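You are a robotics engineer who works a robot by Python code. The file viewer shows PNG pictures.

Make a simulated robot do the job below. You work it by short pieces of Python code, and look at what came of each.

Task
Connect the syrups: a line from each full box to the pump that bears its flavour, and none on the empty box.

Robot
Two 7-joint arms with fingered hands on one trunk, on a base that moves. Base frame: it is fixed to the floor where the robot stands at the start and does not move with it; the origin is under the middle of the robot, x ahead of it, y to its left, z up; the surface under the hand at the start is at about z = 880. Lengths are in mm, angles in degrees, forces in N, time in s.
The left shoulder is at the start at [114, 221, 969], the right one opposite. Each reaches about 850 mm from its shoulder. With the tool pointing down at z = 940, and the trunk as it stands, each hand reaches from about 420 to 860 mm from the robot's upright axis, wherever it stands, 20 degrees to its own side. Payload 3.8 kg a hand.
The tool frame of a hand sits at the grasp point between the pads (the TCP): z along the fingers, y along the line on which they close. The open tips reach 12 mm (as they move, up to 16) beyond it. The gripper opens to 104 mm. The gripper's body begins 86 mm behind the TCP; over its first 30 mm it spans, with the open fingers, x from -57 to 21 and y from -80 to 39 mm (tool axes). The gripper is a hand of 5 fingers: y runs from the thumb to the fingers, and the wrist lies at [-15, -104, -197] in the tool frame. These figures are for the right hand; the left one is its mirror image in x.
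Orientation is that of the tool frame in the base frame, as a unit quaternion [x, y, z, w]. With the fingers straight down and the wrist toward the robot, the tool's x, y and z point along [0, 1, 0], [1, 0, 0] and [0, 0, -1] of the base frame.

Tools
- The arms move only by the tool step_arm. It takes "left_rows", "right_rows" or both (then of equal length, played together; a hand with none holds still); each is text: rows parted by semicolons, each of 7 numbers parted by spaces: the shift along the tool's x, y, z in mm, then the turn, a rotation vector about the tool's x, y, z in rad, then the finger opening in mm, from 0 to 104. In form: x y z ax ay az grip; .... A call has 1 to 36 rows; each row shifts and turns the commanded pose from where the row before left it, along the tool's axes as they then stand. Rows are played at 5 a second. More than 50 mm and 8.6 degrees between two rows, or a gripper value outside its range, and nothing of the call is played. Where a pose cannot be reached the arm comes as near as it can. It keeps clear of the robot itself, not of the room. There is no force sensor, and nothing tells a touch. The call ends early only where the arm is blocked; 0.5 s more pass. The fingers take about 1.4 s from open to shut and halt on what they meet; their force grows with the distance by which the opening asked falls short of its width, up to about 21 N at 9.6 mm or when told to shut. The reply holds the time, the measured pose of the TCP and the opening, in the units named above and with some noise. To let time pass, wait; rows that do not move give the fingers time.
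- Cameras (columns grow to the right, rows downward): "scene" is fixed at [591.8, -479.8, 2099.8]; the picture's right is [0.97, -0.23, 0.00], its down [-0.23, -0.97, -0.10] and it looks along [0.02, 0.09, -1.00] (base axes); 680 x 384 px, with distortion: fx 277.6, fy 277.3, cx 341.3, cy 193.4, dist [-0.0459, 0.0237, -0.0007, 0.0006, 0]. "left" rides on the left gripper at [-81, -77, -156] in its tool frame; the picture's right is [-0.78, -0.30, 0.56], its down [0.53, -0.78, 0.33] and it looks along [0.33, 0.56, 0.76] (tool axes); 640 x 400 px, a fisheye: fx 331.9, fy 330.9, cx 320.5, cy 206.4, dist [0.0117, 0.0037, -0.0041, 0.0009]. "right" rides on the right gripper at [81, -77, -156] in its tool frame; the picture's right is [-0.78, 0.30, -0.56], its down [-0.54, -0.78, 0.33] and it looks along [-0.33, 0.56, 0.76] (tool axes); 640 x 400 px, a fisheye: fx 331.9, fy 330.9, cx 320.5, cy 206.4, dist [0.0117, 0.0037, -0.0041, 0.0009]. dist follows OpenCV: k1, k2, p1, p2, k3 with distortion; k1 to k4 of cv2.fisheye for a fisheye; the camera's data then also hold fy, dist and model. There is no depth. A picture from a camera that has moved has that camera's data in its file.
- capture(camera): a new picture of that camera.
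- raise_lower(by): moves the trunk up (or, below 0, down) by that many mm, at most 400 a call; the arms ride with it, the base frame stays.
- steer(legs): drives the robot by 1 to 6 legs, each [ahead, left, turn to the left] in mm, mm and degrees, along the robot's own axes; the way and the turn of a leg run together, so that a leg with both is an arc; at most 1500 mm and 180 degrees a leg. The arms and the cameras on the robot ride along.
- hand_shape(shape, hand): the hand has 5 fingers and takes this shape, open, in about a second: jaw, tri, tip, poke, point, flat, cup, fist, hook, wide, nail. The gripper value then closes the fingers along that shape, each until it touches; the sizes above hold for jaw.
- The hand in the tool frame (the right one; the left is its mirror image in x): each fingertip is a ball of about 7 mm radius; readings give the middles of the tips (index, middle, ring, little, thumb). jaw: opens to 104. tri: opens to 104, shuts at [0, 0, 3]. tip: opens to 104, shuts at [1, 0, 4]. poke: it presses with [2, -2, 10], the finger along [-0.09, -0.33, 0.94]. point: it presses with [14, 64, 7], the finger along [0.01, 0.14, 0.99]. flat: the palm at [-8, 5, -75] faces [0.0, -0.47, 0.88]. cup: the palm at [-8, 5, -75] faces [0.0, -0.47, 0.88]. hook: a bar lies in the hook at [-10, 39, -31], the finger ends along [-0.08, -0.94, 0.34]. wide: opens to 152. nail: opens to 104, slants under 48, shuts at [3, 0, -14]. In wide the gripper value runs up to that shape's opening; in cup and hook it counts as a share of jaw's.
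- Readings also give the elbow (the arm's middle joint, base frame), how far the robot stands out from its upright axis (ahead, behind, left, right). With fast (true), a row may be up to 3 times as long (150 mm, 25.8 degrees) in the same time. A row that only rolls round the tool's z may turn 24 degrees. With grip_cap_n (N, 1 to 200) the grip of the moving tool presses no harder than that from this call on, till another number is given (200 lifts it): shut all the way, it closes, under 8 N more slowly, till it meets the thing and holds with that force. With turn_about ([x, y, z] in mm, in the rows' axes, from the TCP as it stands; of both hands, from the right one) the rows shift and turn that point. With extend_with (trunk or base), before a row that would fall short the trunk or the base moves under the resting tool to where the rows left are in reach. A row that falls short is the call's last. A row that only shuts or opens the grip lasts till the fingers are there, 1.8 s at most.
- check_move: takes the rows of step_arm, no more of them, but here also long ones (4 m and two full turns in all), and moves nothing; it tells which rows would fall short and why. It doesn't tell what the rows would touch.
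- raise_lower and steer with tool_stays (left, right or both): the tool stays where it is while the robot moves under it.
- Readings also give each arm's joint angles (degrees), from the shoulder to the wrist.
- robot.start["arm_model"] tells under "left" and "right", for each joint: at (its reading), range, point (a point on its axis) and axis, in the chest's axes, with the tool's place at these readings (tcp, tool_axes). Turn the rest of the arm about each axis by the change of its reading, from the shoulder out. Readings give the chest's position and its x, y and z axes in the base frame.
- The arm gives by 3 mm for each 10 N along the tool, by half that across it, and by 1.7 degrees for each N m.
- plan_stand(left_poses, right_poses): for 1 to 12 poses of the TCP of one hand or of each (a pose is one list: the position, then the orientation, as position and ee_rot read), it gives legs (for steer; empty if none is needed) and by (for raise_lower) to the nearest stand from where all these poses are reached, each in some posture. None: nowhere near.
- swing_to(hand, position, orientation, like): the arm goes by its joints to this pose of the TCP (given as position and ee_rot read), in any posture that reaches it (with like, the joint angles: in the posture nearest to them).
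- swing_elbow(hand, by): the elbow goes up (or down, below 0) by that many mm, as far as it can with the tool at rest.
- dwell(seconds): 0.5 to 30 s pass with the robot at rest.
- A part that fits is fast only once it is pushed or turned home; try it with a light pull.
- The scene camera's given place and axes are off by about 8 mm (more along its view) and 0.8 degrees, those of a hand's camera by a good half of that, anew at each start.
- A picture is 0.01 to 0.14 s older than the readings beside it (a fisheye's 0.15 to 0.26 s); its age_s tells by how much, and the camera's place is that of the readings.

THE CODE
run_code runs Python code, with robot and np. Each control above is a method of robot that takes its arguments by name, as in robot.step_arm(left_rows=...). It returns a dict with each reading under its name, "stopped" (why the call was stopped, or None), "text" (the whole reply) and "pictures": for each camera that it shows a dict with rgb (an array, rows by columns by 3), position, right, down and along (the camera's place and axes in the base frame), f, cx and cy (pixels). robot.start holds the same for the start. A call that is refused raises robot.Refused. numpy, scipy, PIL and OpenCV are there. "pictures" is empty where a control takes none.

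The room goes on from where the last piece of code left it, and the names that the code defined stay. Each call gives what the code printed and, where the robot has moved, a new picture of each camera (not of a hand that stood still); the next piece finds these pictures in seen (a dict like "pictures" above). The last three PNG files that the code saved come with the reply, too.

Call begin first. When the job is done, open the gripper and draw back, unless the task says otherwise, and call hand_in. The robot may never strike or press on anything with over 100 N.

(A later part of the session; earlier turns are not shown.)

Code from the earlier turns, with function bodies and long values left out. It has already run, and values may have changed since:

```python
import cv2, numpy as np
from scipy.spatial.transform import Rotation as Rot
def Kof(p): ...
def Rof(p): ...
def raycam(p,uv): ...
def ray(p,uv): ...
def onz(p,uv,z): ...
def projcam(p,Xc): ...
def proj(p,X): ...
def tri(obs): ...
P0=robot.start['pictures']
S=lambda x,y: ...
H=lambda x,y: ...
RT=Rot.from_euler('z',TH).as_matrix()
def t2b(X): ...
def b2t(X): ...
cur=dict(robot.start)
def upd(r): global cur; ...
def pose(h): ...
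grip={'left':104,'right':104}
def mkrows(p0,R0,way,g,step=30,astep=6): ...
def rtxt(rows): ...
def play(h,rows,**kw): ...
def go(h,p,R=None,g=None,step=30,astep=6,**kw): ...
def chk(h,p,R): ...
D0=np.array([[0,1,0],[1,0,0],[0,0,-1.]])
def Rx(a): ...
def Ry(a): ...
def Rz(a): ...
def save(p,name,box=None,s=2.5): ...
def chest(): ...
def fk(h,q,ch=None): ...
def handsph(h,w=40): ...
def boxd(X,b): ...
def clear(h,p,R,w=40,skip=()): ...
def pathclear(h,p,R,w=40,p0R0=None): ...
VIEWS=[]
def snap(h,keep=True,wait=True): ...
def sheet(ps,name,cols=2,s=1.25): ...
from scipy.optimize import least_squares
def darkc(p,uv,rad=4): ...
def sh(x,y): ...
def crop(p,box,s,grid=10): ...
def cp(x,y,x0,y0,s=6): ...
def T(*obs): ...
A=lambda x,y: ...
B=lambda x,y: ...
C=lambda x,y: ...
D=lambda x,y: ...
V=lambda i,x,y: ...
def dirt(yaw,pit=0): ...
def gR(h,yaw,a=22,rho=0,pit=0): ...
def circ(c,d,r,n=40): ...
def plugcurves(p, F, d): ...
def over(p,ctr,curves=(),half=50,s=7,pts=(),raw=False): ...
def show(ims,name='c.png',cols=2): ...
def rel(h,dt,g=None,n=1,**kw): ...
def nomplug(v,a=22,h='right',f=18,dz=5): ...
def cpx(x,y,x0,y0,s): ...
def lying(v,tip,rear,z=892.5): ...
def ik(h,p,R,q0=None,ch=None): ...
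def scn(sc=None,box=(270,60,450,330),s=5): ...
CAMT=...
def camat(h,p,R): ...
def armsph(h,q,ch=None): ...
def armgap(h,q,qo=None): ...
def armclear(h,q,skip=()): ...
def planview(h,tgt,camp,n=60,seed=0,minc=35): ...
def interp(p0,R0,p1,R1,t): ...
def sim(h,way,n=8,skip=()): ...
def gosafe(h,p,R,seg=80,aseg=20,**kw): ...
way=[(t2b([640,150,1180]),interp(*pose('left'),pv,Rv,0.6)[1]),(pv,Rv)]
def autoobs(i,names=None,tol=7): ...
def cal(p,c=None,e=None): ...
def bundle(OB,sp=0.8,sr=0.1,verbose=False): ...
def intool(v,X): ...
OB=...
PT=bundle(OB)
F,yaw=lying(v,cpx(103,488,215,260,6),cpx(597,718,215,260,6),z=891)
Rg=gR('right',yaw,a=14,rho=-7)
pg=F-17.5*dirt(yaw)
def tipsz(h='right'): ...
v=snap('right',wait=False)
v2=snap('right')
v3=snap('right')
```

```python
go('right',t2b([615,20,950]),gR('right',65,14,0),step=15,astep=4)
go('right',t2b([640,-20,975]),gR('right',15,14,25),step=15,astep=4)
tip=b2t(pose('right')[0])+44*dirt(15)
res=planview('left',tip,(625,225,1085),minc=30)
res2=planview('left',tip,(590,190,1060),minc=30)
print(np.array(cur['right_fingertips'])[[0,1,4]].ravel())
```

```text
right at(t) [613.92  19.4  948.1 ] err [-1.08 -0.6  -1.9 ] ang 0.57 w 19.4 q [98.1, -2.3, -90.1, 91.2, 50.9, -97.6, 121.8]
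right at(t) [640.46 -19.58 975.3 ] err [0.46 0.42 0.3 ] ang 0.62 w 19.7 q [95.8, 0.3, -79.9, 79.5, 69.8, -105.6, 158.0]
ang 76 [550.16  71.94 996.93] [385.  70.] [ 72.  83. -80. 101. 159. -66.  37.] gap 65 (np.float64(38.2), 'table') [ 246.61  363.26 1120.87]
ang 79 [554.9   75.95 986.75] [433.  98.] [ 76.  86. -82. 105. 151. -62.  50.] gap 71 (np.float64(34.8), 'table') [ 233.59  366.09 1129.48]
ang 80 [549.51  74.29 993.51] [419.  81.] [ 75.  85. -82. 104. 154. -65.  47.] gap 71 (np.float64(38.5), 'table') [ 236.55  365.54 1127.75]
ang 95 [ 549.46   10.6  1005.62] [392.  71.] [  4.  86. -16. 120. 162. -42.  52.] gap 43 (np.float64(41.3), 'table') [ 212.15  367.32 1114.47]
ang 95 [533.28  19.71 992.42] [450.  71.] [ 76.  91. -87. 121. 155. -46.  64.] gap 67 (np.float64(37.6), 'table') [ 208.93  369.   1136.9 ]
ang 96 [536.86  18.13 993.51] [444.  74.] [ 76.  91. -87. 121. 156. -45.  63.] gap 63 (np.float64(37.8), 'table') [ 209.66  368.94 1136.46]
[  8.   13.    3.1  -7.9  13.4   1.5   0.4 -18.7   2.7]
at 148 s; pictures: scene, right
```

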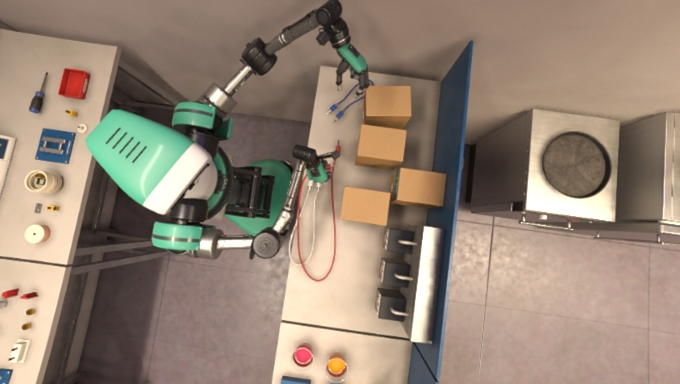

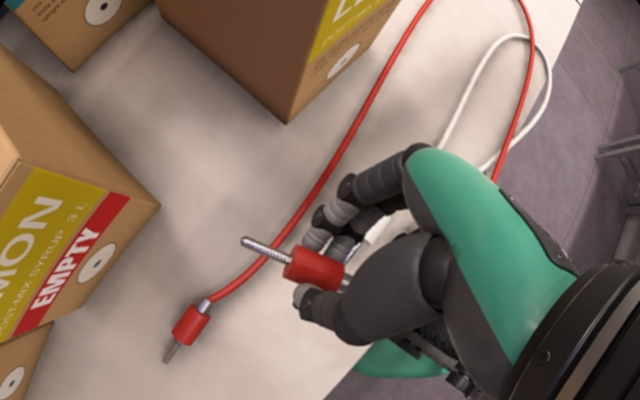

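```python
W2=(t2b([595,105,960]),way[1][1])
sim('left',[way[0],W2])
gosafe('left',*way[0],seg=150,aseg=30); gosafe('left',*W2,seg=120,aseg=30)
vl=snap('left'); vr=snap('right',wait=False)
for x in (vl,vr): OB+=autoobs(x['id'])
Fn,dn=nomplug(vr,14,f=15.5,dz=3)
show([over(x,Fn+5*dn,plugcurves(cal(x),Fn,dn),half=55,s=7) for x in (vl,vr)])
print(vr['tips'][[0,1,4]].ravel())
```

```text
to [ 640.  150. 1180.] ikerr 0.0 gap 115 (np.float64(83.8), 'wall') elbow vmax 348 q [ 94.  72. -52.  92. 112. -82.  23.]
to [595. 105. 960.] ikerr 0.0 gap 72 (np.float64(43.0), 'table') elbow vmax 358 q [ 66.  74. -63.  91. 138. -69.  -1.]
left at [ 640.18  149.12 1182.3 ] err [ 0.18 -0.88  2.3 ] elbow [ 302.11  348.41 1154.8 ] q [92.9, 71.3, -50.0, 91.9, 110.9, -82.5, 23.4] w 39.2
left at [594.97 104.78 958.8 ] err [-0.03 -0.22 -1.2 ] elbow [ 280.21  352.43 1099.9 ] q [65.7, 74.5, -62.6, 91.6, 138.0, -69.1, -0.9] w 39.2
crop origin 321 53 scale 7
crop origin 230 196 scale 7
[  6.8  12.2   2.3  -7.9  13.4   1.5   0.2 -17.8   3.7]
at 155 s; pictures: scene, left, c.png
```

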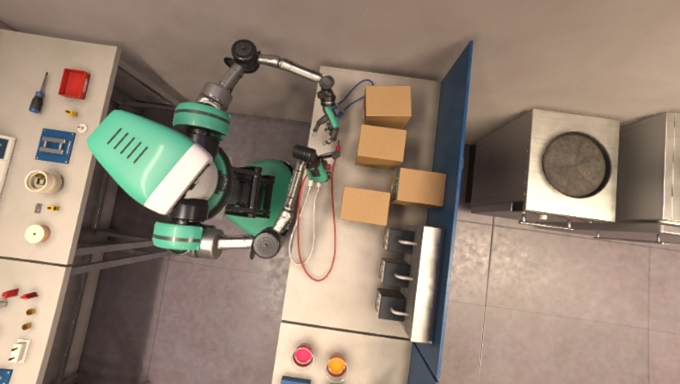

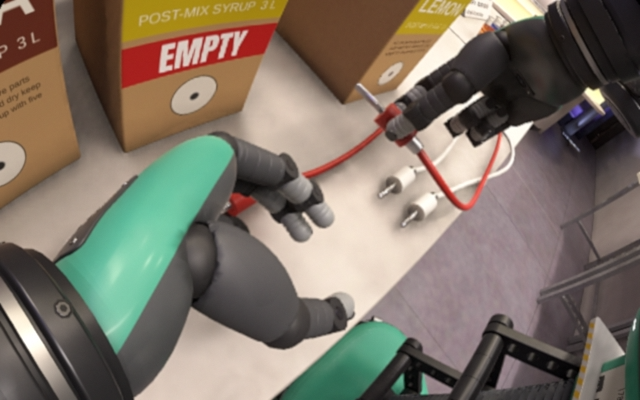

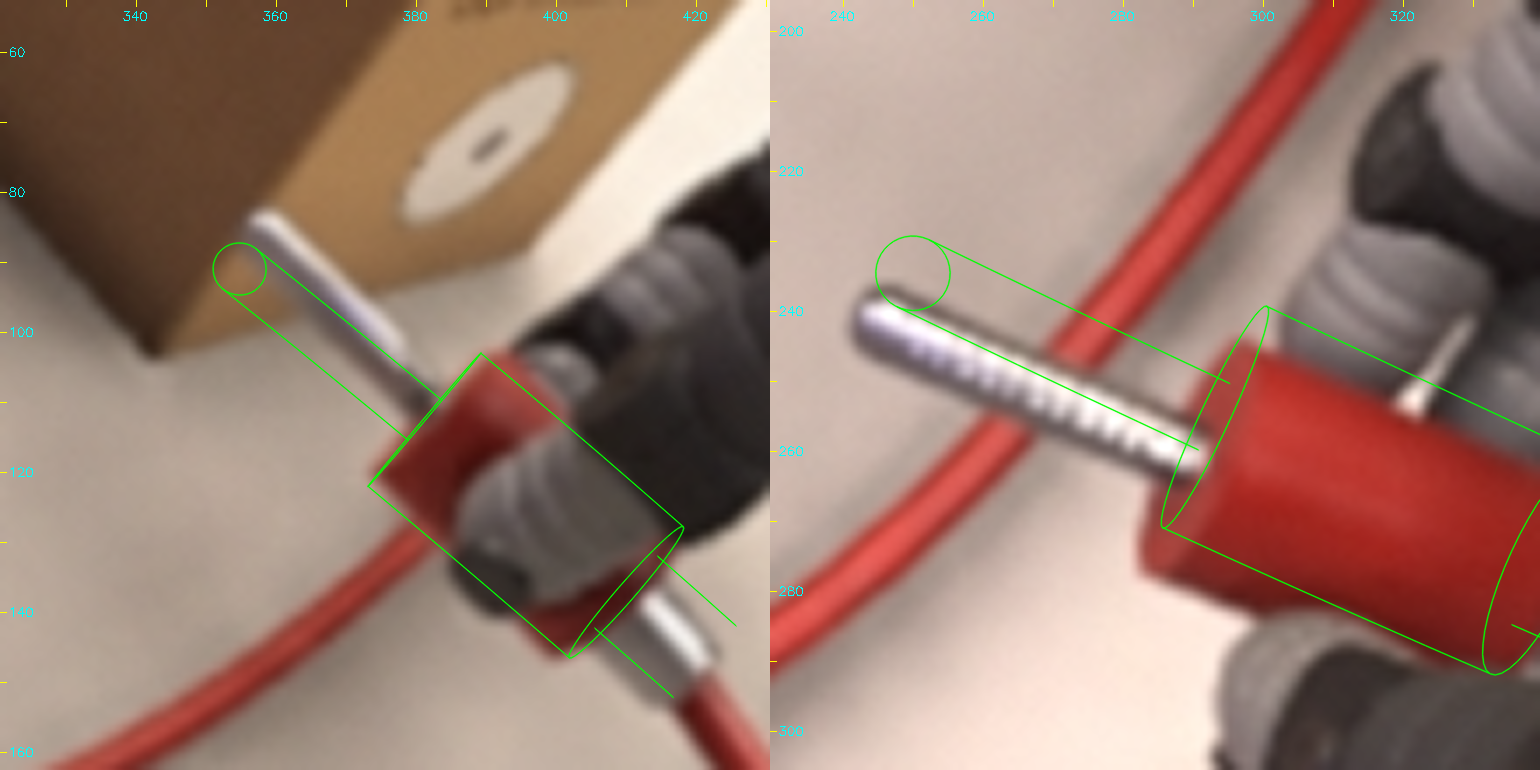

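```python
OB+=[(vl['id'],'bl',darkc(vl,cpx(488,146,321,53,7)))] if not any(o[0]==vl['id'] and o[1]=='bl' for o in OB) else []
print([(o[0],o[1]) for o in OB if o[0]>=vl['id']])
PT=bundle(OB)
def fitplug(obs,F0,d0,prior=None):
    # obs: (view, s along axis from front face, pixel)
    def unpack(x):
        e1=np.cross(d0,[0,0,1.]);e1/=np.linalg.norm(e1);e2=np.cross(d0,e1); d=d0+x[3]*e1+x[4]*e2; return F0+x[:3],d/np.linalg.norm(d)
    cs={id(v):cal(v) for v,_,_ in obs}
    def res(x):
        F,d=unpack(x); r=np.concatenate([proj(cs[id(v)],F+s*d)[0]-uv for v,s,uv in obs])/0.4
        return np.r_[r,x/np.array(prior or [50,50,50,1,1])]
    s=least_squares(res,np.zeros(5)); print('res px',(s.fun[:-5]*0.4).round(1)); return unpack(s.x)
Lp=lambda x,y:np.array(cpx(x,y,321,53,7)); Rp=lambda x,y:np.array(cpx(x-770,y,230,196,7))
Fp,dp=fitplug([(vl,27,Lp(265,236)),(vl,0,Lp(433,411)),(vl,-42,Lp(693,686)),(vr,27,Rp(888,321)),(vr,0,Rp(1193,457))],Fn,dn)
Ft,dt=intool(vr,Fp),vr['tR'].T@dp; print('F tool',Ft,'d tool',dt*100,'tip',Ft+27*dt)
show([over(x,Fp+5*dp,plugcurves(cal(x),Fp,dp),half=55,s=7) for x in (vl,vr)])
```

```text
[(35, 'be'), (35, 'bl')]
rms px 0.44 max 3.77 E rms [0.53 0.53 0.4  0.05 0.04 0.07] 
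cal [ 1.15  5.54  5.2  -0.18 -0.11 -0.32  0.79  1.54  2.64  0.26 -0.27 -0.1 ] 
sd  [0.78 0.8  0.6  0.08 0.11 0.08 0.64 0.67 0.61 0.1  0.08 0.07]
res px [ 0.   0.3  0.5  0.1 -0.5 -0.4 -0.2 -0.3  0.1  0.3]
F tool [15.06 -4.72  5.16] d tool [98.98 -6.65 12.57] tip [41.78 -6.52  8.55]
crop origin 323 51 scale 7
crop origin 227 202 scale 7
at 155 s; pictures: c.png
```

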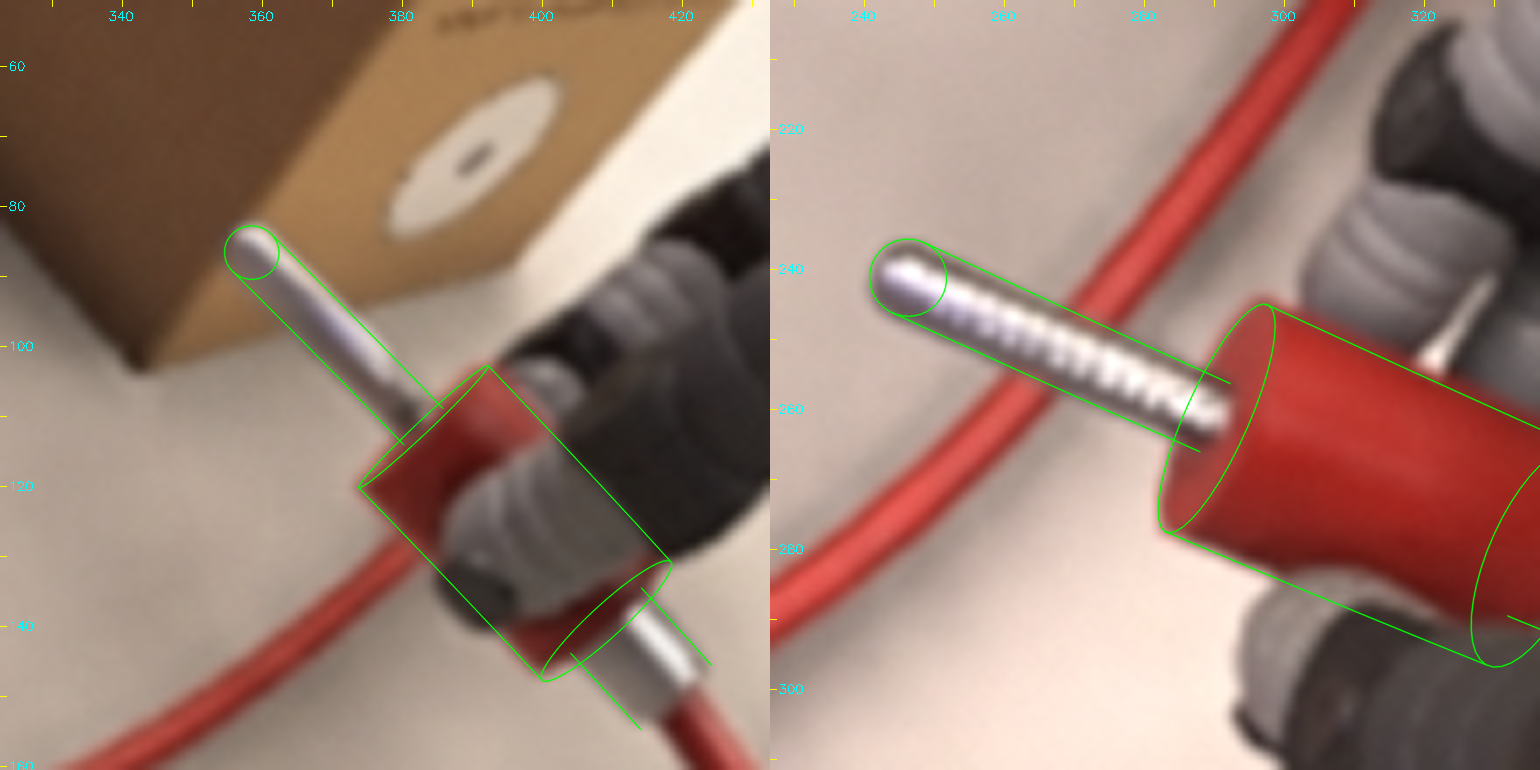

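```python
def flip(q):
    q=np.array(q,float); q[4]+=-180 if q[4]>0 else 180; q[5]*=-1; q[6]+=-180 if q[6]>0 else 180; return q
qf=flip([105.7,32.9,-112.7,70.4,114.5,-113,-134.7])
for P_,R_ in [([568,125,893],gR('left',90,22,-7)),([568,125,950],gR('left',90,22,-7)),([600,140,960],gR('left',60,22,0)),([640,200,950],gR('left',30,22,15)),([690,237,927],gR('left',6.5,22,25)),([748,243,927],gR('left',6.5,22,25))]:
    qf,e,el=ik('left',t2b(P_),R_,qf); print(P_,qf.round(),round(e,1),el,armclear('left',qf,skip=('table',)))
gosafe('left',*way[0],seg=120,aseg=30)
go('right',t2b([590,70,940]),gR('right',65,14,5),step=15,astep=4)
```

```text
[568, 125, 893] [ 110.   33. -122.   81.  -61.  113.   48.] 0.0 [ 446.42  216.64 1179.97] (np.float64(9.2), 'empty')
[568, 125, 950] [ 123.   30. -132.   83.  -51.  113.   44.] 0.0 [ 438.07  205.95 1235.06] (np.float64(21.7), 'empty')
[600, 140, 960] [ 130.   32. -132.   96.  -70.  107.   25.] 0.0 [ 420.46  216.52 1261.29] (np.float64(74.5), 'empty')
[640, 200, 950] [ 139.   54. -139.  111.  -96.   88.   -2.] 0.0 [ 345.23  301.33 1251.08] (np.float64(88.6), 'cola')
[690, 237, 927] [ 138.   65. -140.  103. -100.   69.  -36.] 0.0 [ 312.6   332.97 1216.14] (np.float64(46.6), 'cola')
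[748, 243, 927] [ 129.   54. -136.   87.  -93.   65.  -42.] 0.0 [ 359.37  303.37 1221.74] (np.float64(-2.6), 'cola')
left at [ 641.06  147.11 1178.8 ] err [ 1.06 -2.89 -1.2 ] elbow [ 303.27  345.1  1150.4 ] q [89.0, 70.8, -47.0, 92.0, 110.2, -82.5, 22.9] w 39.2
right at(t) [589.86  69.82 940.7 ] err [-0.14 -0.18  0.7 ] ang 0.49 w 20.1 q [102.1, -10.9, -94.0, 82.6, 59.9, -91.6, 125.5]
at 161 s; pictures: scene, right, left
```

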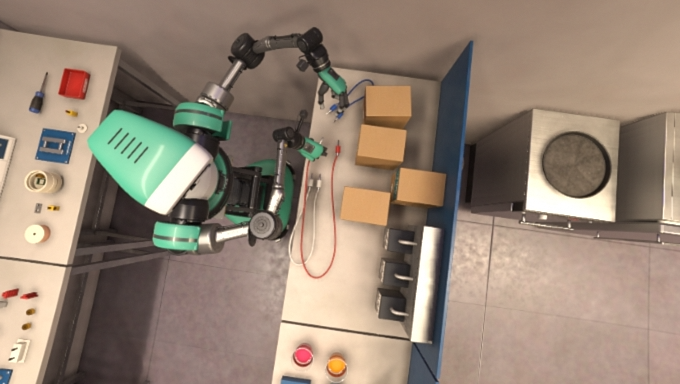

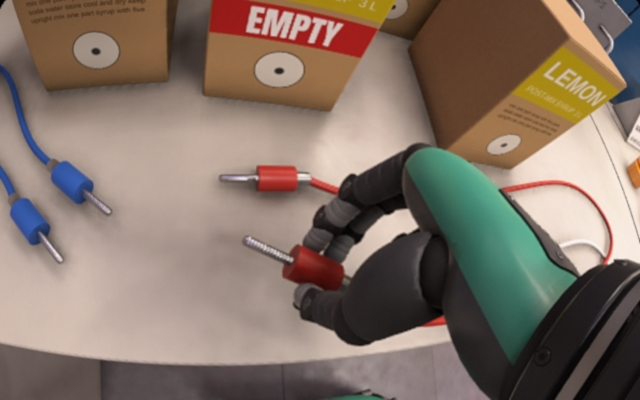

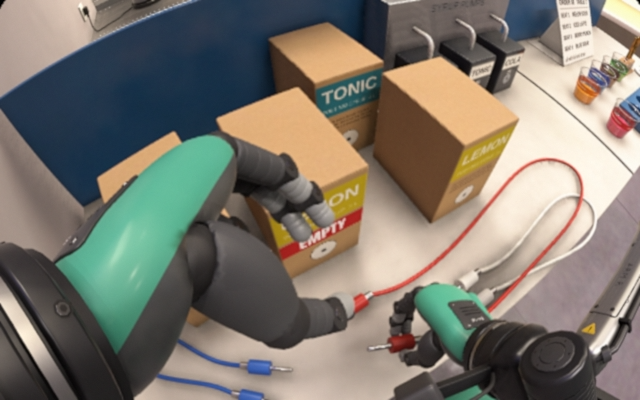

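```python
Rl=gR('right',82,5,-3)
go('right',t2b([576,118,915]),Rl,step=12,astep=4)
go('right',t2b([576,118,894.5]),Rl,step=5)
play('right',[[0,0,0,0,0,0,26]]); play('right',[[0,0,0,0,0,0,36]])
rel('right',[0,0,45],n=4)
v=snap('right')
go('right',t2b([640,-230,1060]),RT@Rz(35)@Ry(-25)@D0)
```

```text
right at(t) [575.54 118.85 915.7 ] err [-0.46  0.85  0.7 ] ang 0.44 w 20.1 q [95.0, -22.0, -93.5, 71.9, 47.6, -91.7, 104.5]
right at(t) [576.96 118.21 895.1 ] err [0.96 0.21 0.6 ] ang 0.17 w 20.1 q [90.3, -21.8, -93.3, 71.1, 42.9, -91.9, 104.2]
right at(t) [575.68 117.08 939.9 ] moved [-1.06 -1.16 44.6 ] w 35.9
right at(t) [ 641.7  -230.44 1060.6 ] err [ 1.7  -0.44  0.6 ] ang 0.37 w 35.9 q [99.7, 68.1, -80.9, 131.6, 59.0, -45.9, 43.8]
at 171 s; pictures: scene, right
```

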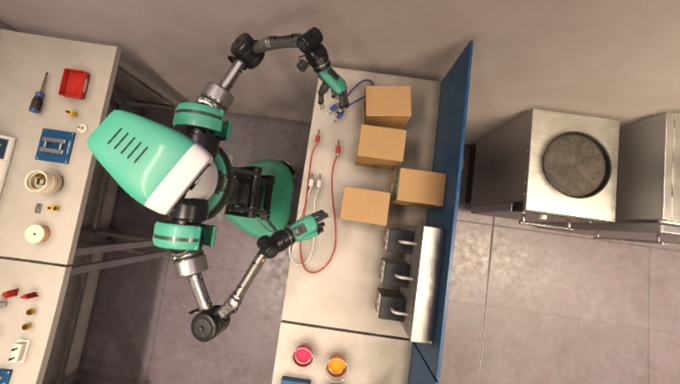

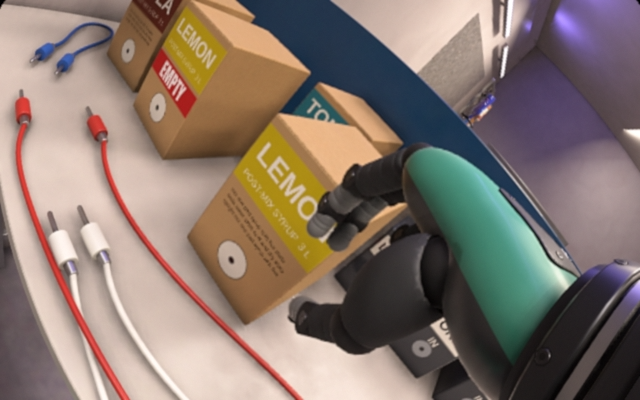

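```python
def simj(h,qs,n=12,skip=()):
    q0=np.array(cur[h+'_joint angles'])
    for q1 in qs:
        q1=np.array(q1,float); a=fk(h,q0)[0]; b=fk(h,q1)[0]; dev=0;mc=(1e9,'');mg=1e9;zmin=1e9
        for t in np.linspace(0,1,n+1):
            q=q0+(q1-q0)*t; p=fk(h,q)[0]; s=np.clip((p-a)@(b-a)/max((b-a)@(b-a),1e-6),0,1); dev=max(dev,np.linalg.norm(p-a-s*(b-a)))
            mc=min(mc,armclear(h,q,skip));mg=min(mg,armgap(h,q)); zmin=min(zmin,p[2])
        print(q1.round(),'tcp',b2t(b),'dev %.0f sink %.0f gap %.0f'%(dev,min(a[2],b[2])-zmin,mg),mc); q0=q1
def swingq(h,q):
    p,R,_=fk(h,q); r=upd(robot.swing_to(hand=h,position=p.tolist(),orientation=Rot.from_matrix(R).as_quat().tolist(),like=[float(x) for x in q]))
    print('swung',cur[h+'_joint angles'],b2t(pose(h)[0]),'elbow',b2t(cur[h+'_elbow'])); return r
qe,e,el=ik('left',t2b([590,120,1120]),gR('left',75,20,-5),[130,32,-132,90,-60,107,35]); print(qe,e,el)
QS=[[110,50,-70,90,90,-25,23],[135,35,-100,85,-50,25,30],qe]
simj('left',QS)
```

```text
[ 153.1    20.23 -145.     86.86  -43.43  113.     21.13] 29.922101787847428 [ 370.39  164.06 1356.96]
[110.  50. -70.  90.  90. -25.  23.] tcp [ 777.15  -44.85 1341.04] dev 37 sink 0 gap 258 (np.float64(85.5), 'wall')
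[ 135.   35. -100.   85.  -50.   25.   30.] tcp [ 773.61 -161.13 1359.28] dev 74 sink 0 gap 170 (np.float64(146.8), 'wall')
[ 153.   20. -145.   87.  -43.  113.   21.] tcp [ 585.33  116.4  1107.94] dev 126 sink 23 gap 63 (np.float64(36.8), 'lemon')
at 171 s; pictures: none, as the robot has not moved
```

```python
r=upd(robot.raise_lower(by=120)); print(b2t(cur['chest position']),cur['trunk travel left (down, up)'],cur['left_joint angles'],b2t(cur['left_elbow']),b2t(cur['left_position']),b2t(cur['right_position']))
qe,e,el=ik('left',t2b([620,140,1150]),gR('left',30,20,10),[130,32,-125,90,-80,100,0]); print(qe,e,el)
QS=[[100,50,-70,90,90,-25,23],[115,42,-100,90,-70,25,10],qe]
simj('left',QS)
qf=qe
for P_,R_ in [([600,130,1050],gR('left',60,20,0)),([577,118,950],gR('left',82,20,-7)),([577,118,893],gR('left',82,20,-7)),([600,140,960],gR('left',60,20,0)),([640,200,950],gR('left',30,20,15)),([690,237,927],gR('left',6.5,20,25)),([748,243,927],gR('left',6.5,20,25))]:
    qf,e,el=ik('left',t2b(P_),R_,qf); print(P_,qf.round(),round(e,1),el,armclear('left',qf,skip=('table',)))
```

```text
[ 125.44 -146.8  1269.4 ] [-340.0, 116.0] [71.6, 55.0, -24.2, 84.3, 93.9, -94.6, 22.8] [ 332.97  310.98 1230.4 ] [ 642.93  146.97 1298.3 ] [ 642.22 -229.28 1179.7 ]
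[ 133.74   41.52 -128.84  103.19  -84.24  100.25   -4.22] 0.0008347105385539983 [ 345.91  254.24 1409.51]
[100.  50. -70.  90.  90. -25.  23.] tcp [ 760.01  -45.87 1427.81] dev 25 sink 0 gap 228 (np.float64(122.0), 'wall')
[ 115.   42. -100.   90.  -70.   25.   10.] tcp [ 786.75 -110.63 1351.16] dev 53 sink 0 gap 100 (np.float64(147.9), 'wall')
[ 134.   42. -129.  103.  -84.  100.   -4.] tcp [ 620.  140. 1150.] dev 77 sink 4 gap 89 (np.float64(89.4), 'empty')
[600, 130, 1050] [ 117.   28. -132.   86.  -71.  105.   21.] 0.0 [ 412.8   194.54 1361.35] (np.float64(111.2), 'empty')
[577, 118, 950] [  99.   20. -132.   66.  -61.  105.   32.] 0.0 [ 442.02  160.44 1280.82] (np.float64(26.1), 'empty')
[577, 118, 893] [  91.   17. -133.   58.  -62.  102.   30.] 0.0 [ 445.92  142.95 1242.57] (np.float64(12.5), 'empty')
[600, 140, 960] [ 107.   26. -135.   82.  -76.   96.   22.] 0.0 [ 428.72  186.57 1315.97] (np.float64(73.0), 'empty')
[640, 200, 950] [ 115.   44. -141.   98.  -99.   73.    0.] 0.0 [ 372.19  268.11 1334.91] (np.float64(83.9), 'cola')
[690, 237, 927] [ 111.   53. -141.   88. -100.   52.  -34.] 0.0 [ 347.27  298.32 1310.17] (np.float64(41.7), 'cola')
[748, 243, 927] [ 103.   44. -135.   70.  -90.   52.  -44.] 0.0 [ 383.99  265.02 1291.41] (np.float64(-2.6), 'cola')
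at 173 s; pictures: scene, right, left
```

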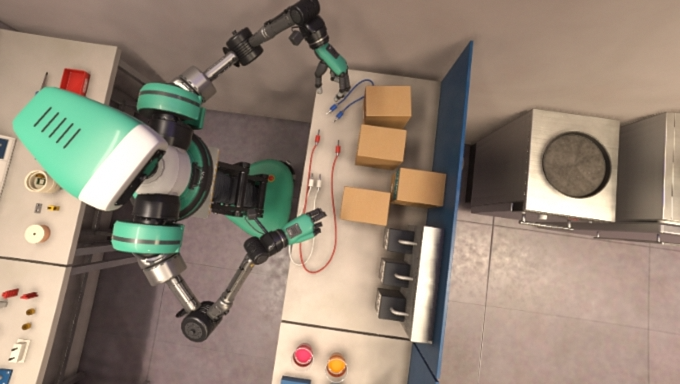

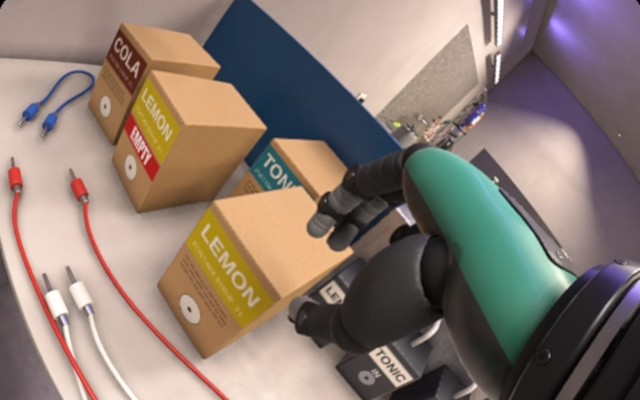

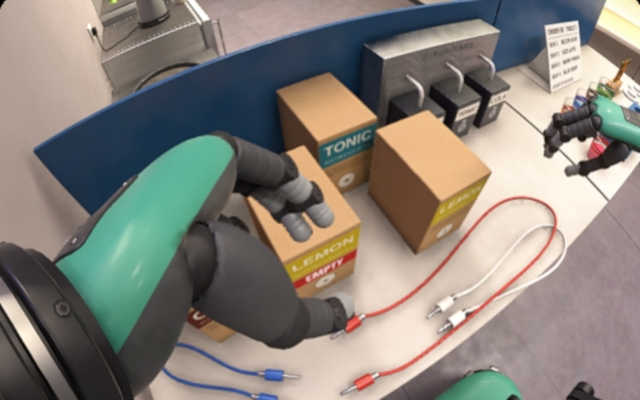

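```python
go('right',t2b([620,-330,1130]))
for q in QS: swingq('left',q)
```

```text
right at(t) [ 616.32 -330.05 1130.3 ] err [-3.68 -0.05  0.3 ] ang 0.20 w 35.9 q [51.4, 83.2, -48.5, 129.2, 69.9, -33.1, 19.2]
swung [98.5, 50.0, -69.3, 90.2, 89.1, -24.6, 23.1] [ 759.5   -46.19 1427.4 ] elbow [ 361.7  285.8 1308.8]
swung [112.8, 42.5, -98.0, 90.5, -72.5, 25.3, 10.9] [ 782.71 -111.4  1358.1 ] elbow [ 378.17  253.78 1361.4 ]
swung [134.2, 41.6, -128.1, 103.2, -83.9, 101.1, -4.3] [ 617.52  138.39 1164.3 ] elbow [ 343.77  253.   1419.  ]
at 183 s; pictures: scene, right, left
```

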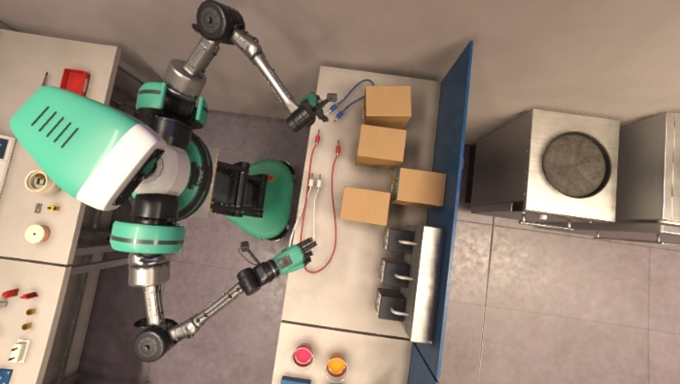

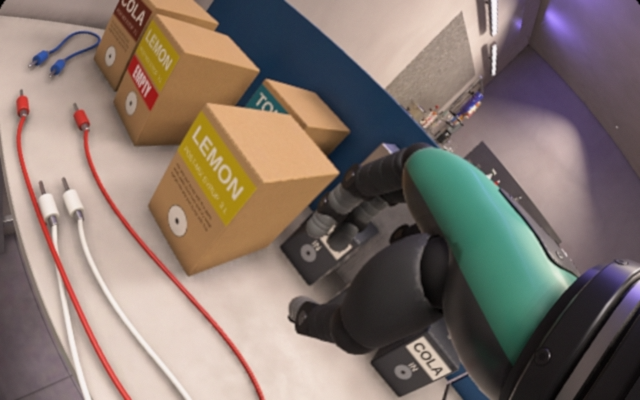

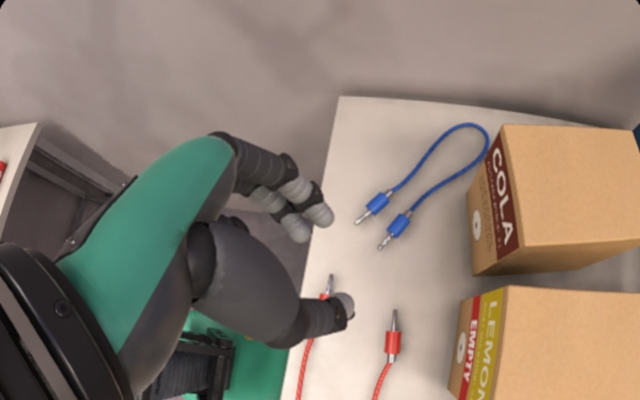

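```python
grip['left']=34
gosafe('left',t2b([595,130,1030]),gR('left',60,20,0))
gosafe('left',t2b([577,118,940]),gR('left',82,20,-6),step=15,astep=4)
v=snap('left'); vr=snap('right',wait=False)
F=np.array([579,134,890.7]);yaw=82
show([over(v,t2b(F),plugcurves(cal(v),t2b(F),t2b(dirt(yaw))),half=60,s=7)])
print(armclear('left',cur['left_joint angles'],skip=('table',)))
```

```text
left at [ 595.07  130.74 1028.7 ] err [ 0.07  0.74 -1.3 ] elbow [ 413.14  193.94 1355.7 ] q [113.3, 27.4, -132.0, 85.8, -72.8, 102.7, 22.2] w 33.8
left at [576.72 118.55 941.7 ] err [-0.28  0.55  1.7 ] elbow [ 440.72  161.14 1276.8 ] q [96.7, 20.3, -131.3, 65.2, -62.8, 103.7, 32.3] w 33.8
crop origin 302 222 scale 7
(np.float64(27.2), 'empty')
at 188 s; pictures: scene, left, c.png
```

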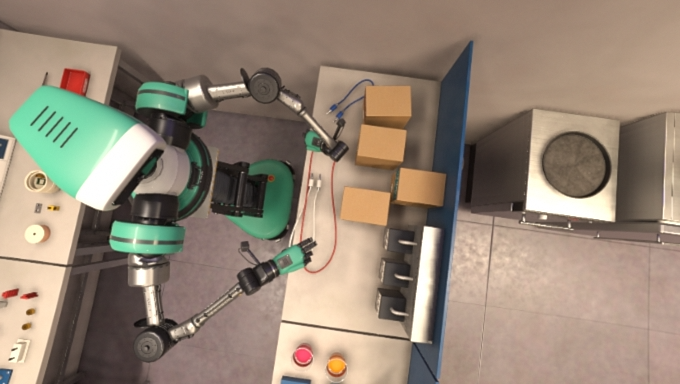

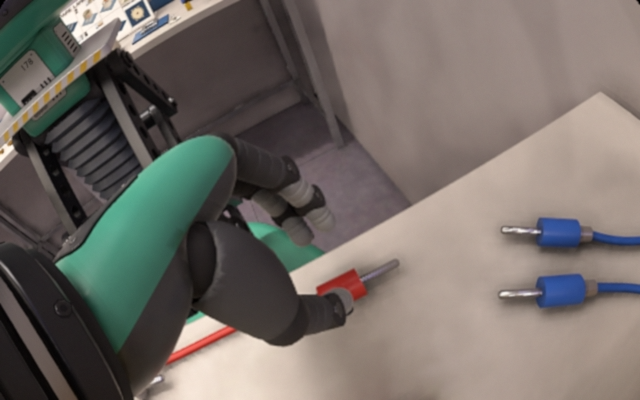

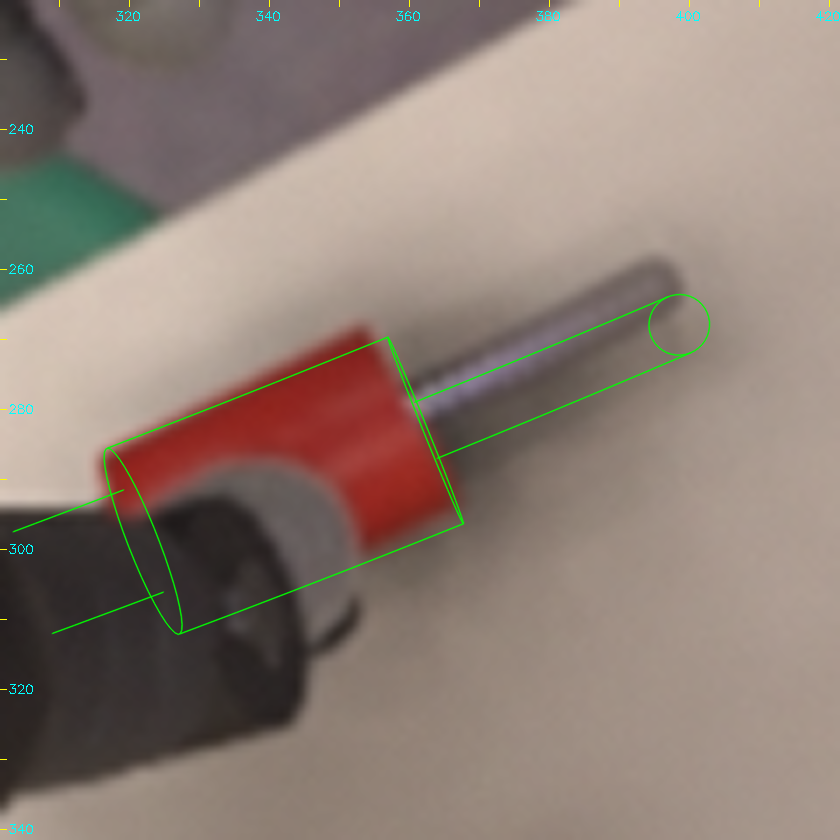

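```python
def lying2(v,tip,front,z=890.7):
    a,b=b2t(onz(cal(v),[tip,front],z)); d=(a-b)/np.linalg.norm(a-b); print('len',np.linalg.norm(a-b))
    return (a+b)/2-13.5*d, np.degrees(np.arctan2(d[1],d[0]))
F,yaw=lying2(v,cpx(654,286,302,222,7),cpx(410,416,302,222,7)); print(F,yaw)
def descend(h,F,yaw,a=20,rho=-6,back=18.5,side=0):
    Rg=gR(h,yaw,a,rho); pg=F-back*dirt(yaw)+side*dirt(yaw+90); pg[2]=915
    go(h,t2b(pg),Rg,step=10,astep=4); pg[2]=900
    go(h,t2b(pg),Rg,step=8)
    e=pg-b2t(pose(h)[0]); rel(h,[e[0]*.6,e[1]*.6,-8.5+e[2]*.6],n=2); print('tips z',tipsz(h))
descend('left',F,yaw)
v=snap('left',wait=False)
show([over(v,t2b(F),plugcurves(cal(v),t2b(F),t2b(dirt(yaw))),half=60,s=7,pts=v['tp']+v['tips'][[0,1,4]]@v['tR'].T)])
```

```text
len 27.444028161356847
[576.87 133.62 890.7 ] 88.1159540331821
left at(t) [575.38 113.11 916.  ] err [-0.88 -2.02  1.  ] ang 0.42 w 33.8 q [91.6, 18.5, -130.3, 57.5, -60.1, 103.3, 33.8]
left at(t) [574.47 117.15 899.4 ] err [-1.79  2.03 -0.6 ] ang 0.26 w 33.8 q [89.5, 17.9, -130.6, 55.4, -60.8, 102.3, 32.8]
left at(t) [578.27 113.68 894.8 ] moved [ 3.8  -3.47 -4.6 ] w 34.5
tips z [896.5  889.05 890.12]
crop origin 291 185 scale 7
at 191 s; pictures: scene, left, c.png
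```

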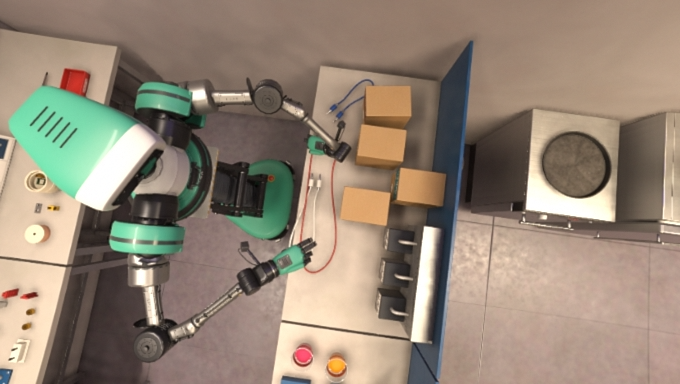

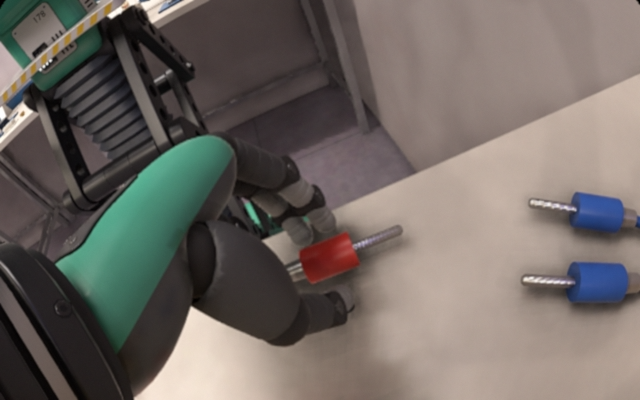

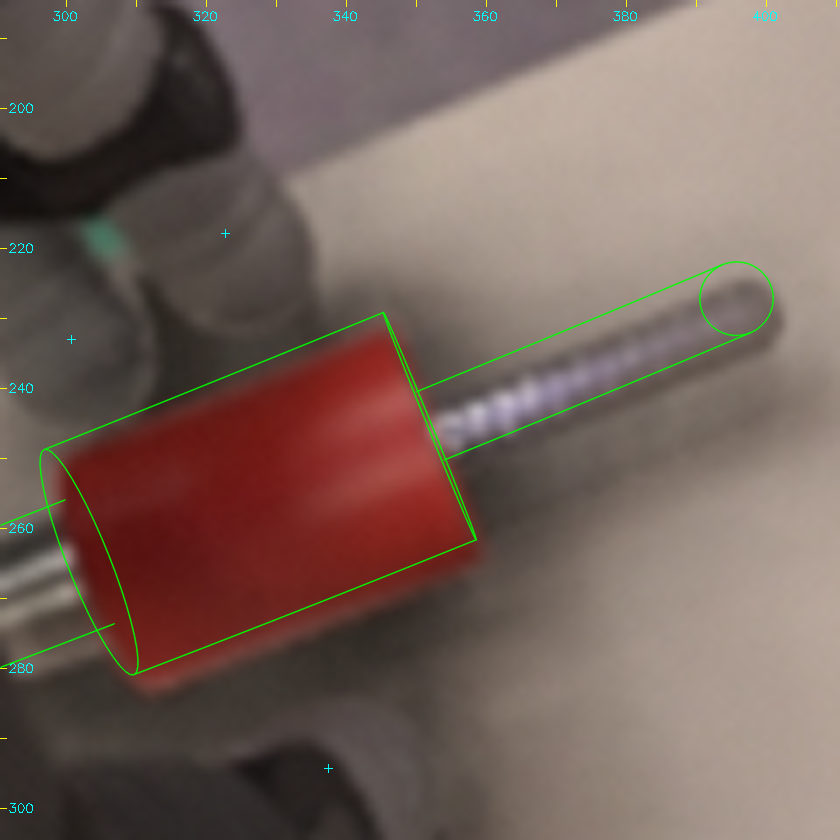

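```python
def relr(h,dt,rv_t=(0,0,0),about=None,n=1,g=None,**kw):
    p,R=pose(h); dR=Rot.from_rotvec(t2b(np.radians(rv_t))).as_matrix(); c=p if about is None else about
    p1=c+dR@(p-c)+t2b(dt); rows=mkrows(p,R,[(p1,dR@R)],grip[h] if g is None else g,max(np.linalg.norm(p1-p)/n,1e-3),max(np.linalg.norm(rv_t)/n,1e-3))
    r=play(h,rows,**kw); print(h,'at(t)',b2t(pose(h)[0]),'moved',b2t(pose(h)[0]-p),'w',cur[h+'_width']); return r
ax=RT.T@(gR('left',88,0,0)[:,0])
relr('left',[0,2,0.3],-3*ax); print(tipsz('left'))
play('left',[[0,0,0,0,0,0,23]])
play('left',[[0,0,0,0,0,0,0]],grip_cap_n=16)
def tp(h): print(h,'w',cur[h+'_width'],np.array(cur[h+'_fingertips'])[[0,1,4]].ravel(),'t',cur['time_s'])
v=snap('left',wait=False); tp('left'); print(tipsz('left'))
rel('left',[0,0,20],n=2)
v2=snap('left'); tp('left')
show([over(x,(345,255),half=60,s=6) for x in (v,v2)])
```

```text
left at(t) [578.74 115.79 895.7 ] moved [0.48 2.11 0.9 ] w 33.5
[898.54 891.07 889.81]
left w 17.9 [ -8.5  15.9   4.2   7.8  16.1   4.3  -1.2 -14.5   1.3] t 193.5
[895.78 890.21 891.4 ]
left at(t) [576.3  117.96 910.7 ] moved [-0.63  1.36 16.3 ] w 16.3
left w 16.5 [ -8.9  14.7   3.9   9.   16.1   3.7  -1.  -15.5   2.4] t 194.9
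crop origin 285 195 scale 6
crop origin 285 195 scale 6
at 195 s; pictures: scene, left, c.png
```

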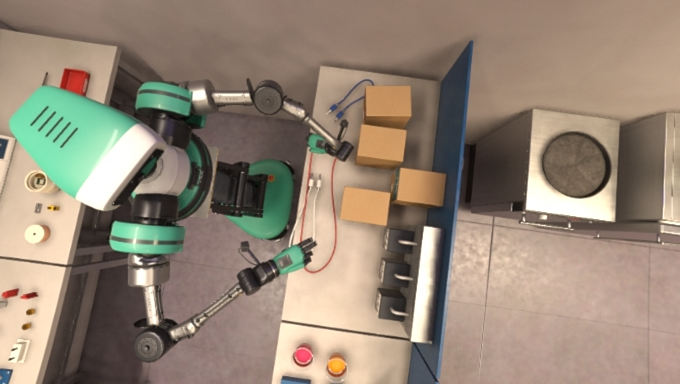

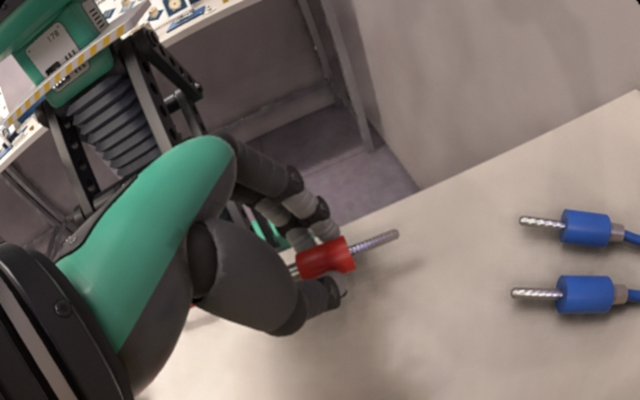

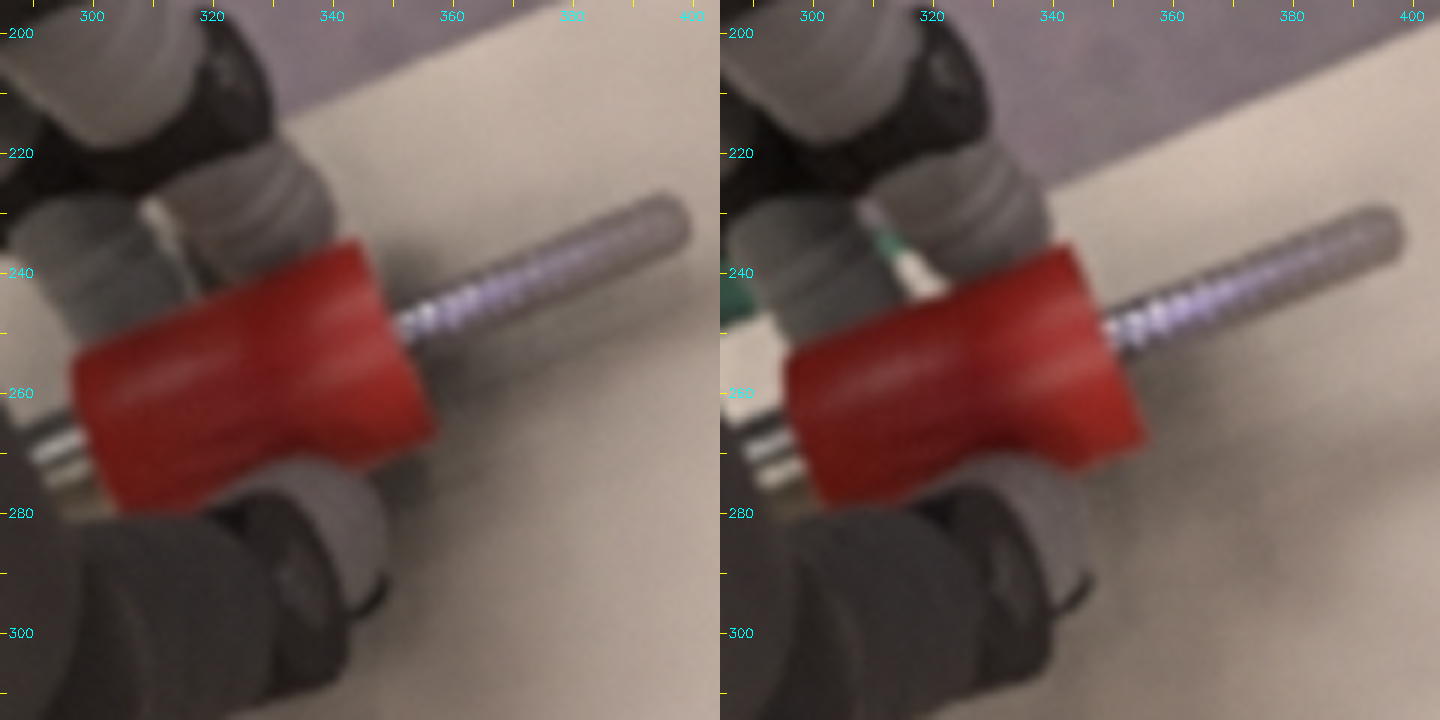

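```python
upd(robot.dwell(seconds=12)); v3=snap('left',wait=False); tp('left')
show([over(x,(345,255),half=60,s=6) for x in (v2,v3)])
```

```text
left w 16.1 [ -9.6  15.2   5.3   9.   16.1   3.7  -1.5 -13.3   2. ] t 206.9
crop origin 285 195 scale 6
crop origin 285 195 scale 6
at 207 s; pictures: scene, c.png
```

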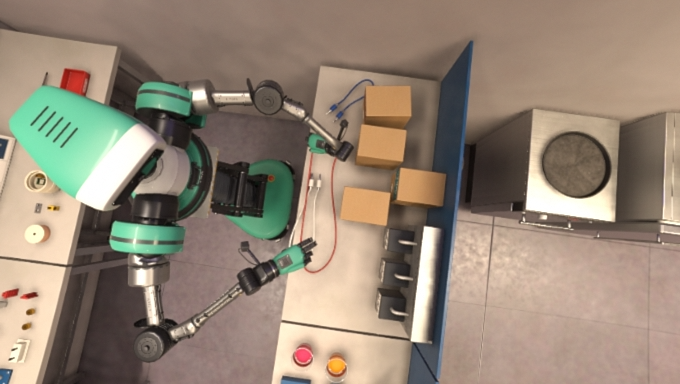

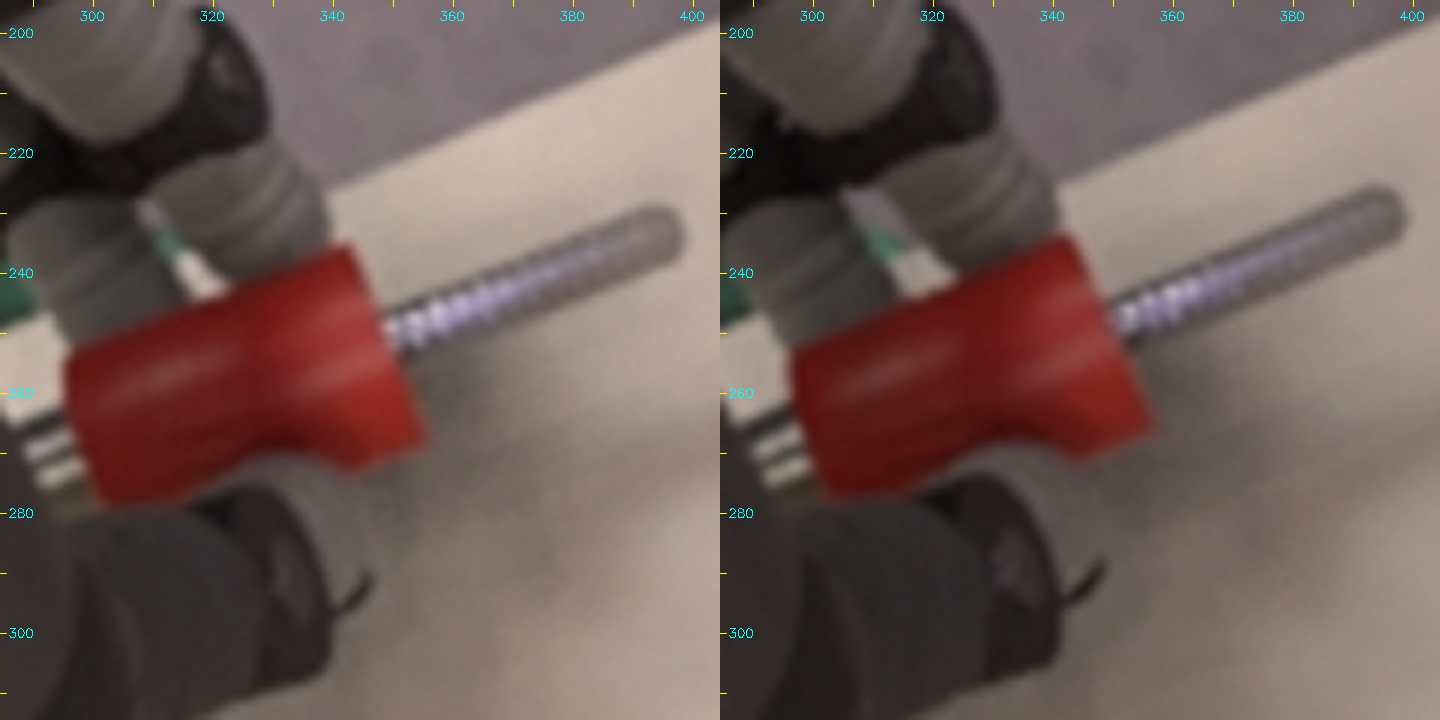

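```python
def plugpose(h,Ft,dt,tipW,dW,rho):
    # tool pose that puts the pin's end (30 mm ahead of F) at tipW along dW (base frame), rolled by rho
    s=1 if h=='right' else -1
    a=np.degrees(np.arctan2(dt[2],s*dt[0])); dT=b2t(dW)
    R=gR(h,np.degrees(np.arctan2(dT[1],dT[0])),a,rho,np.degrees(np.arcsin(dT[2])))
    R=Rot.align_vectors([dW],[R@dt])[0].as_matrix()@R
    return tipW-R@(Ft+30*dt),R
AX={'bc':t2b(dirt(6.5)),'bl':t2b(dirt(-1)),'bt':t2b(dirt(-1)),'pc':t2b(dirt(-0.6)),'pt':t2b(dirt(-0.6)),'pl':t2b(dirt(-0.6))}
Ft=np.array([-13.5,1,8.]);dt=np.array([-np.cos(np.radians(20)),0,np.sin(np.radians(20))])
PRE=plugpose('left',Ft,dt,PT['bc']-25*AX['bc'],AX['bc'],22)
wayL=[(t2b([590,130,955]),gR('left',70,20,0)),(t2b([660,205,960]),gR('left',25,20,15)),PRE]
sim('left',wayL,skip=('table',))
qL=np.array(cur['left_joint angles'])
for w in wayL: qL=ik('left',*w,qL)[0]
keep=cur['left_joint angles']; cur['left_joint angles']=list(qL)
tg=b2t(PT['bc']-12*AX['bc'])
for cpos in [(640,40,1020),(620,70,1000),(660,20,1060)]:
    print(cpos); rs=planview('right',tg,cpos,minc=28)
cur['left_joint angles']=keep
```

```text
to [590. 130. 955.] ikerr 0.0 gap 262 (np.float64(1.9), 'empty') elbow vmax 181 q [ 102.   25. -132.   77.  -71.   98.   28.]
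to [660. 205. 960.] ikerr 0.0 gap 268 (np.float64(69.6), 'empty') elbow vmax 268 q [ 114.   44. -139.   94. -101.   72.   -7.]
to [693.39 237.34 927.5 ] ikerr 0.0 gap 342 (np.float64(38.9), 'cola') elbow vmax 290 q [ 109.   50. -139.   86. -102.   54.  -32.]
(640, 40, 1020)
(620, 70, 1000)
(660, 20, 1060)
ang 81 [ 798.2   136.36 1124.38] [66. 63.] [ 77. -13. -87.  35.  26.  13. -18.] gap 41 (np.float64(32.5), 'empty') [ 433.54 -269.63 1203.58]
ang 84 [ 789.32  145.13 1126.36] [60. 81.] [ 78. -14. -90.  33.  25.  18. -14.] gap 36 (np.float64(34.1), 'empty') [ 433.06 -264.78 1208.83]
at 207 s; pictures: none, as the robot has not moved
```

```python
def searchview(h,tgt,az,el,dist,qo=None,n=3000,seed=0,minc=25,top=4,wang=0.6,px=((375,600),(40,350)),q0=None,maxik=80):
    rng=np.random.default_rng(seed); c,Rc=CAMT[h]; p0,R0=pose(h); out=[]
    for i in range(n):
        a,e,D=rng.uniform(*az),rng.uniform(*el),rng.uniform(*dist); w=-t2b(dirt(a,e)); camp=t2b(tgt)-D*w
        x,y=rng.uniform(*px[0]),rng.uniform(*px[1])
        if h=='right': x=640-x
        dt_=Rc@raycam(P0[h],(x,y))[0]
        R=Rot.from_rotvec(w*rng.uniform(-np.pi,np.pi)).as_matrix()@Rot.align_vectors([w],[dt_])[0].as_matrix(); p=camp-R@c
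        ang=np.degrees(Rot.from_matrix(R0.T@R).magnitude())
        if ang>130 or clear(h,p,R)[0][0]<minc: continue
        out.append((D+wang*ang+e,p,R,(x,y),a,e,D,ang))
    out.sort(key=lambda t:t[0]); res=[]
    for sc_,p,R,pxy,a,e,D,ang in out[:maxik]:
        q,er,elb=ik(h,p,R,q0)
        if er>0.5 or elb[1]>390: continue
        g=armgap(h,q,qo); ac=armclear(h,q)
        if g<minc or ac[0]<minc: continue
        res.append(dict(p=p,R=R,q=q)); print('az %.0f el %.0f D %.0f ang %.0f'%(a,e,D,ang),b2t(p),np.round(pxy),q.round(),'gap %.0f'%g,ac)
        if len(res)>=top: break
    print(len(out),'candidates'); return res
rs=searchview('right',tg,(225,255),(12,35),(230,340),qo=qL,n=6000)
```

```text
610 candidates
at 207 s; pictures: none, as the robot has not moved
```

```python
print(cur['right_joint angles'],b2t(fk('right',cur['right_joint angles'])[2][1]))
rs=searchview('right',tg,(225,255),(12,35),(290,400),qo=qL,n=4000,maxik=200,wang=1.0)
```

```text
[51.1, 82.9, -49.4, 128.9, 69.0, -32.5, 19.5] [ 166.3  -367.79 1274.85]
az 226 el 30 D 333 ang 24 [701.28 -23.45 985.12] [56. 65.] [ 53.   7. -73.  86.  -7. -69.  68.] gap 102 (np.float64(25.2), 'lemon')
az 227 el 31 D 308 ang 47 [681.09  12.83 930.38] [ 47. 138.] [ 45.   1. -69.  78.  -8. -66.  94.] gap 84 (np.float64(33.7), 'table')
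az 227 el 16 D 309 ang 65 [ 721.5   62.8 1081.3] [87. 77.] [ 57.   4. -81.  78. -52. -38.  49.] gap 46 (np.float64(25.7), 'empty')
az 229 el 14 D 350 ang 27 [714.26 -14.01 967.05] [ 82. 118.] [ 33.   9. -61.  82. -51. -32.  82.] gap 175 (np.float64(25.6), 'lemon')
827 candidates
at 207 s; pictures: none, as the robot has not moved
```

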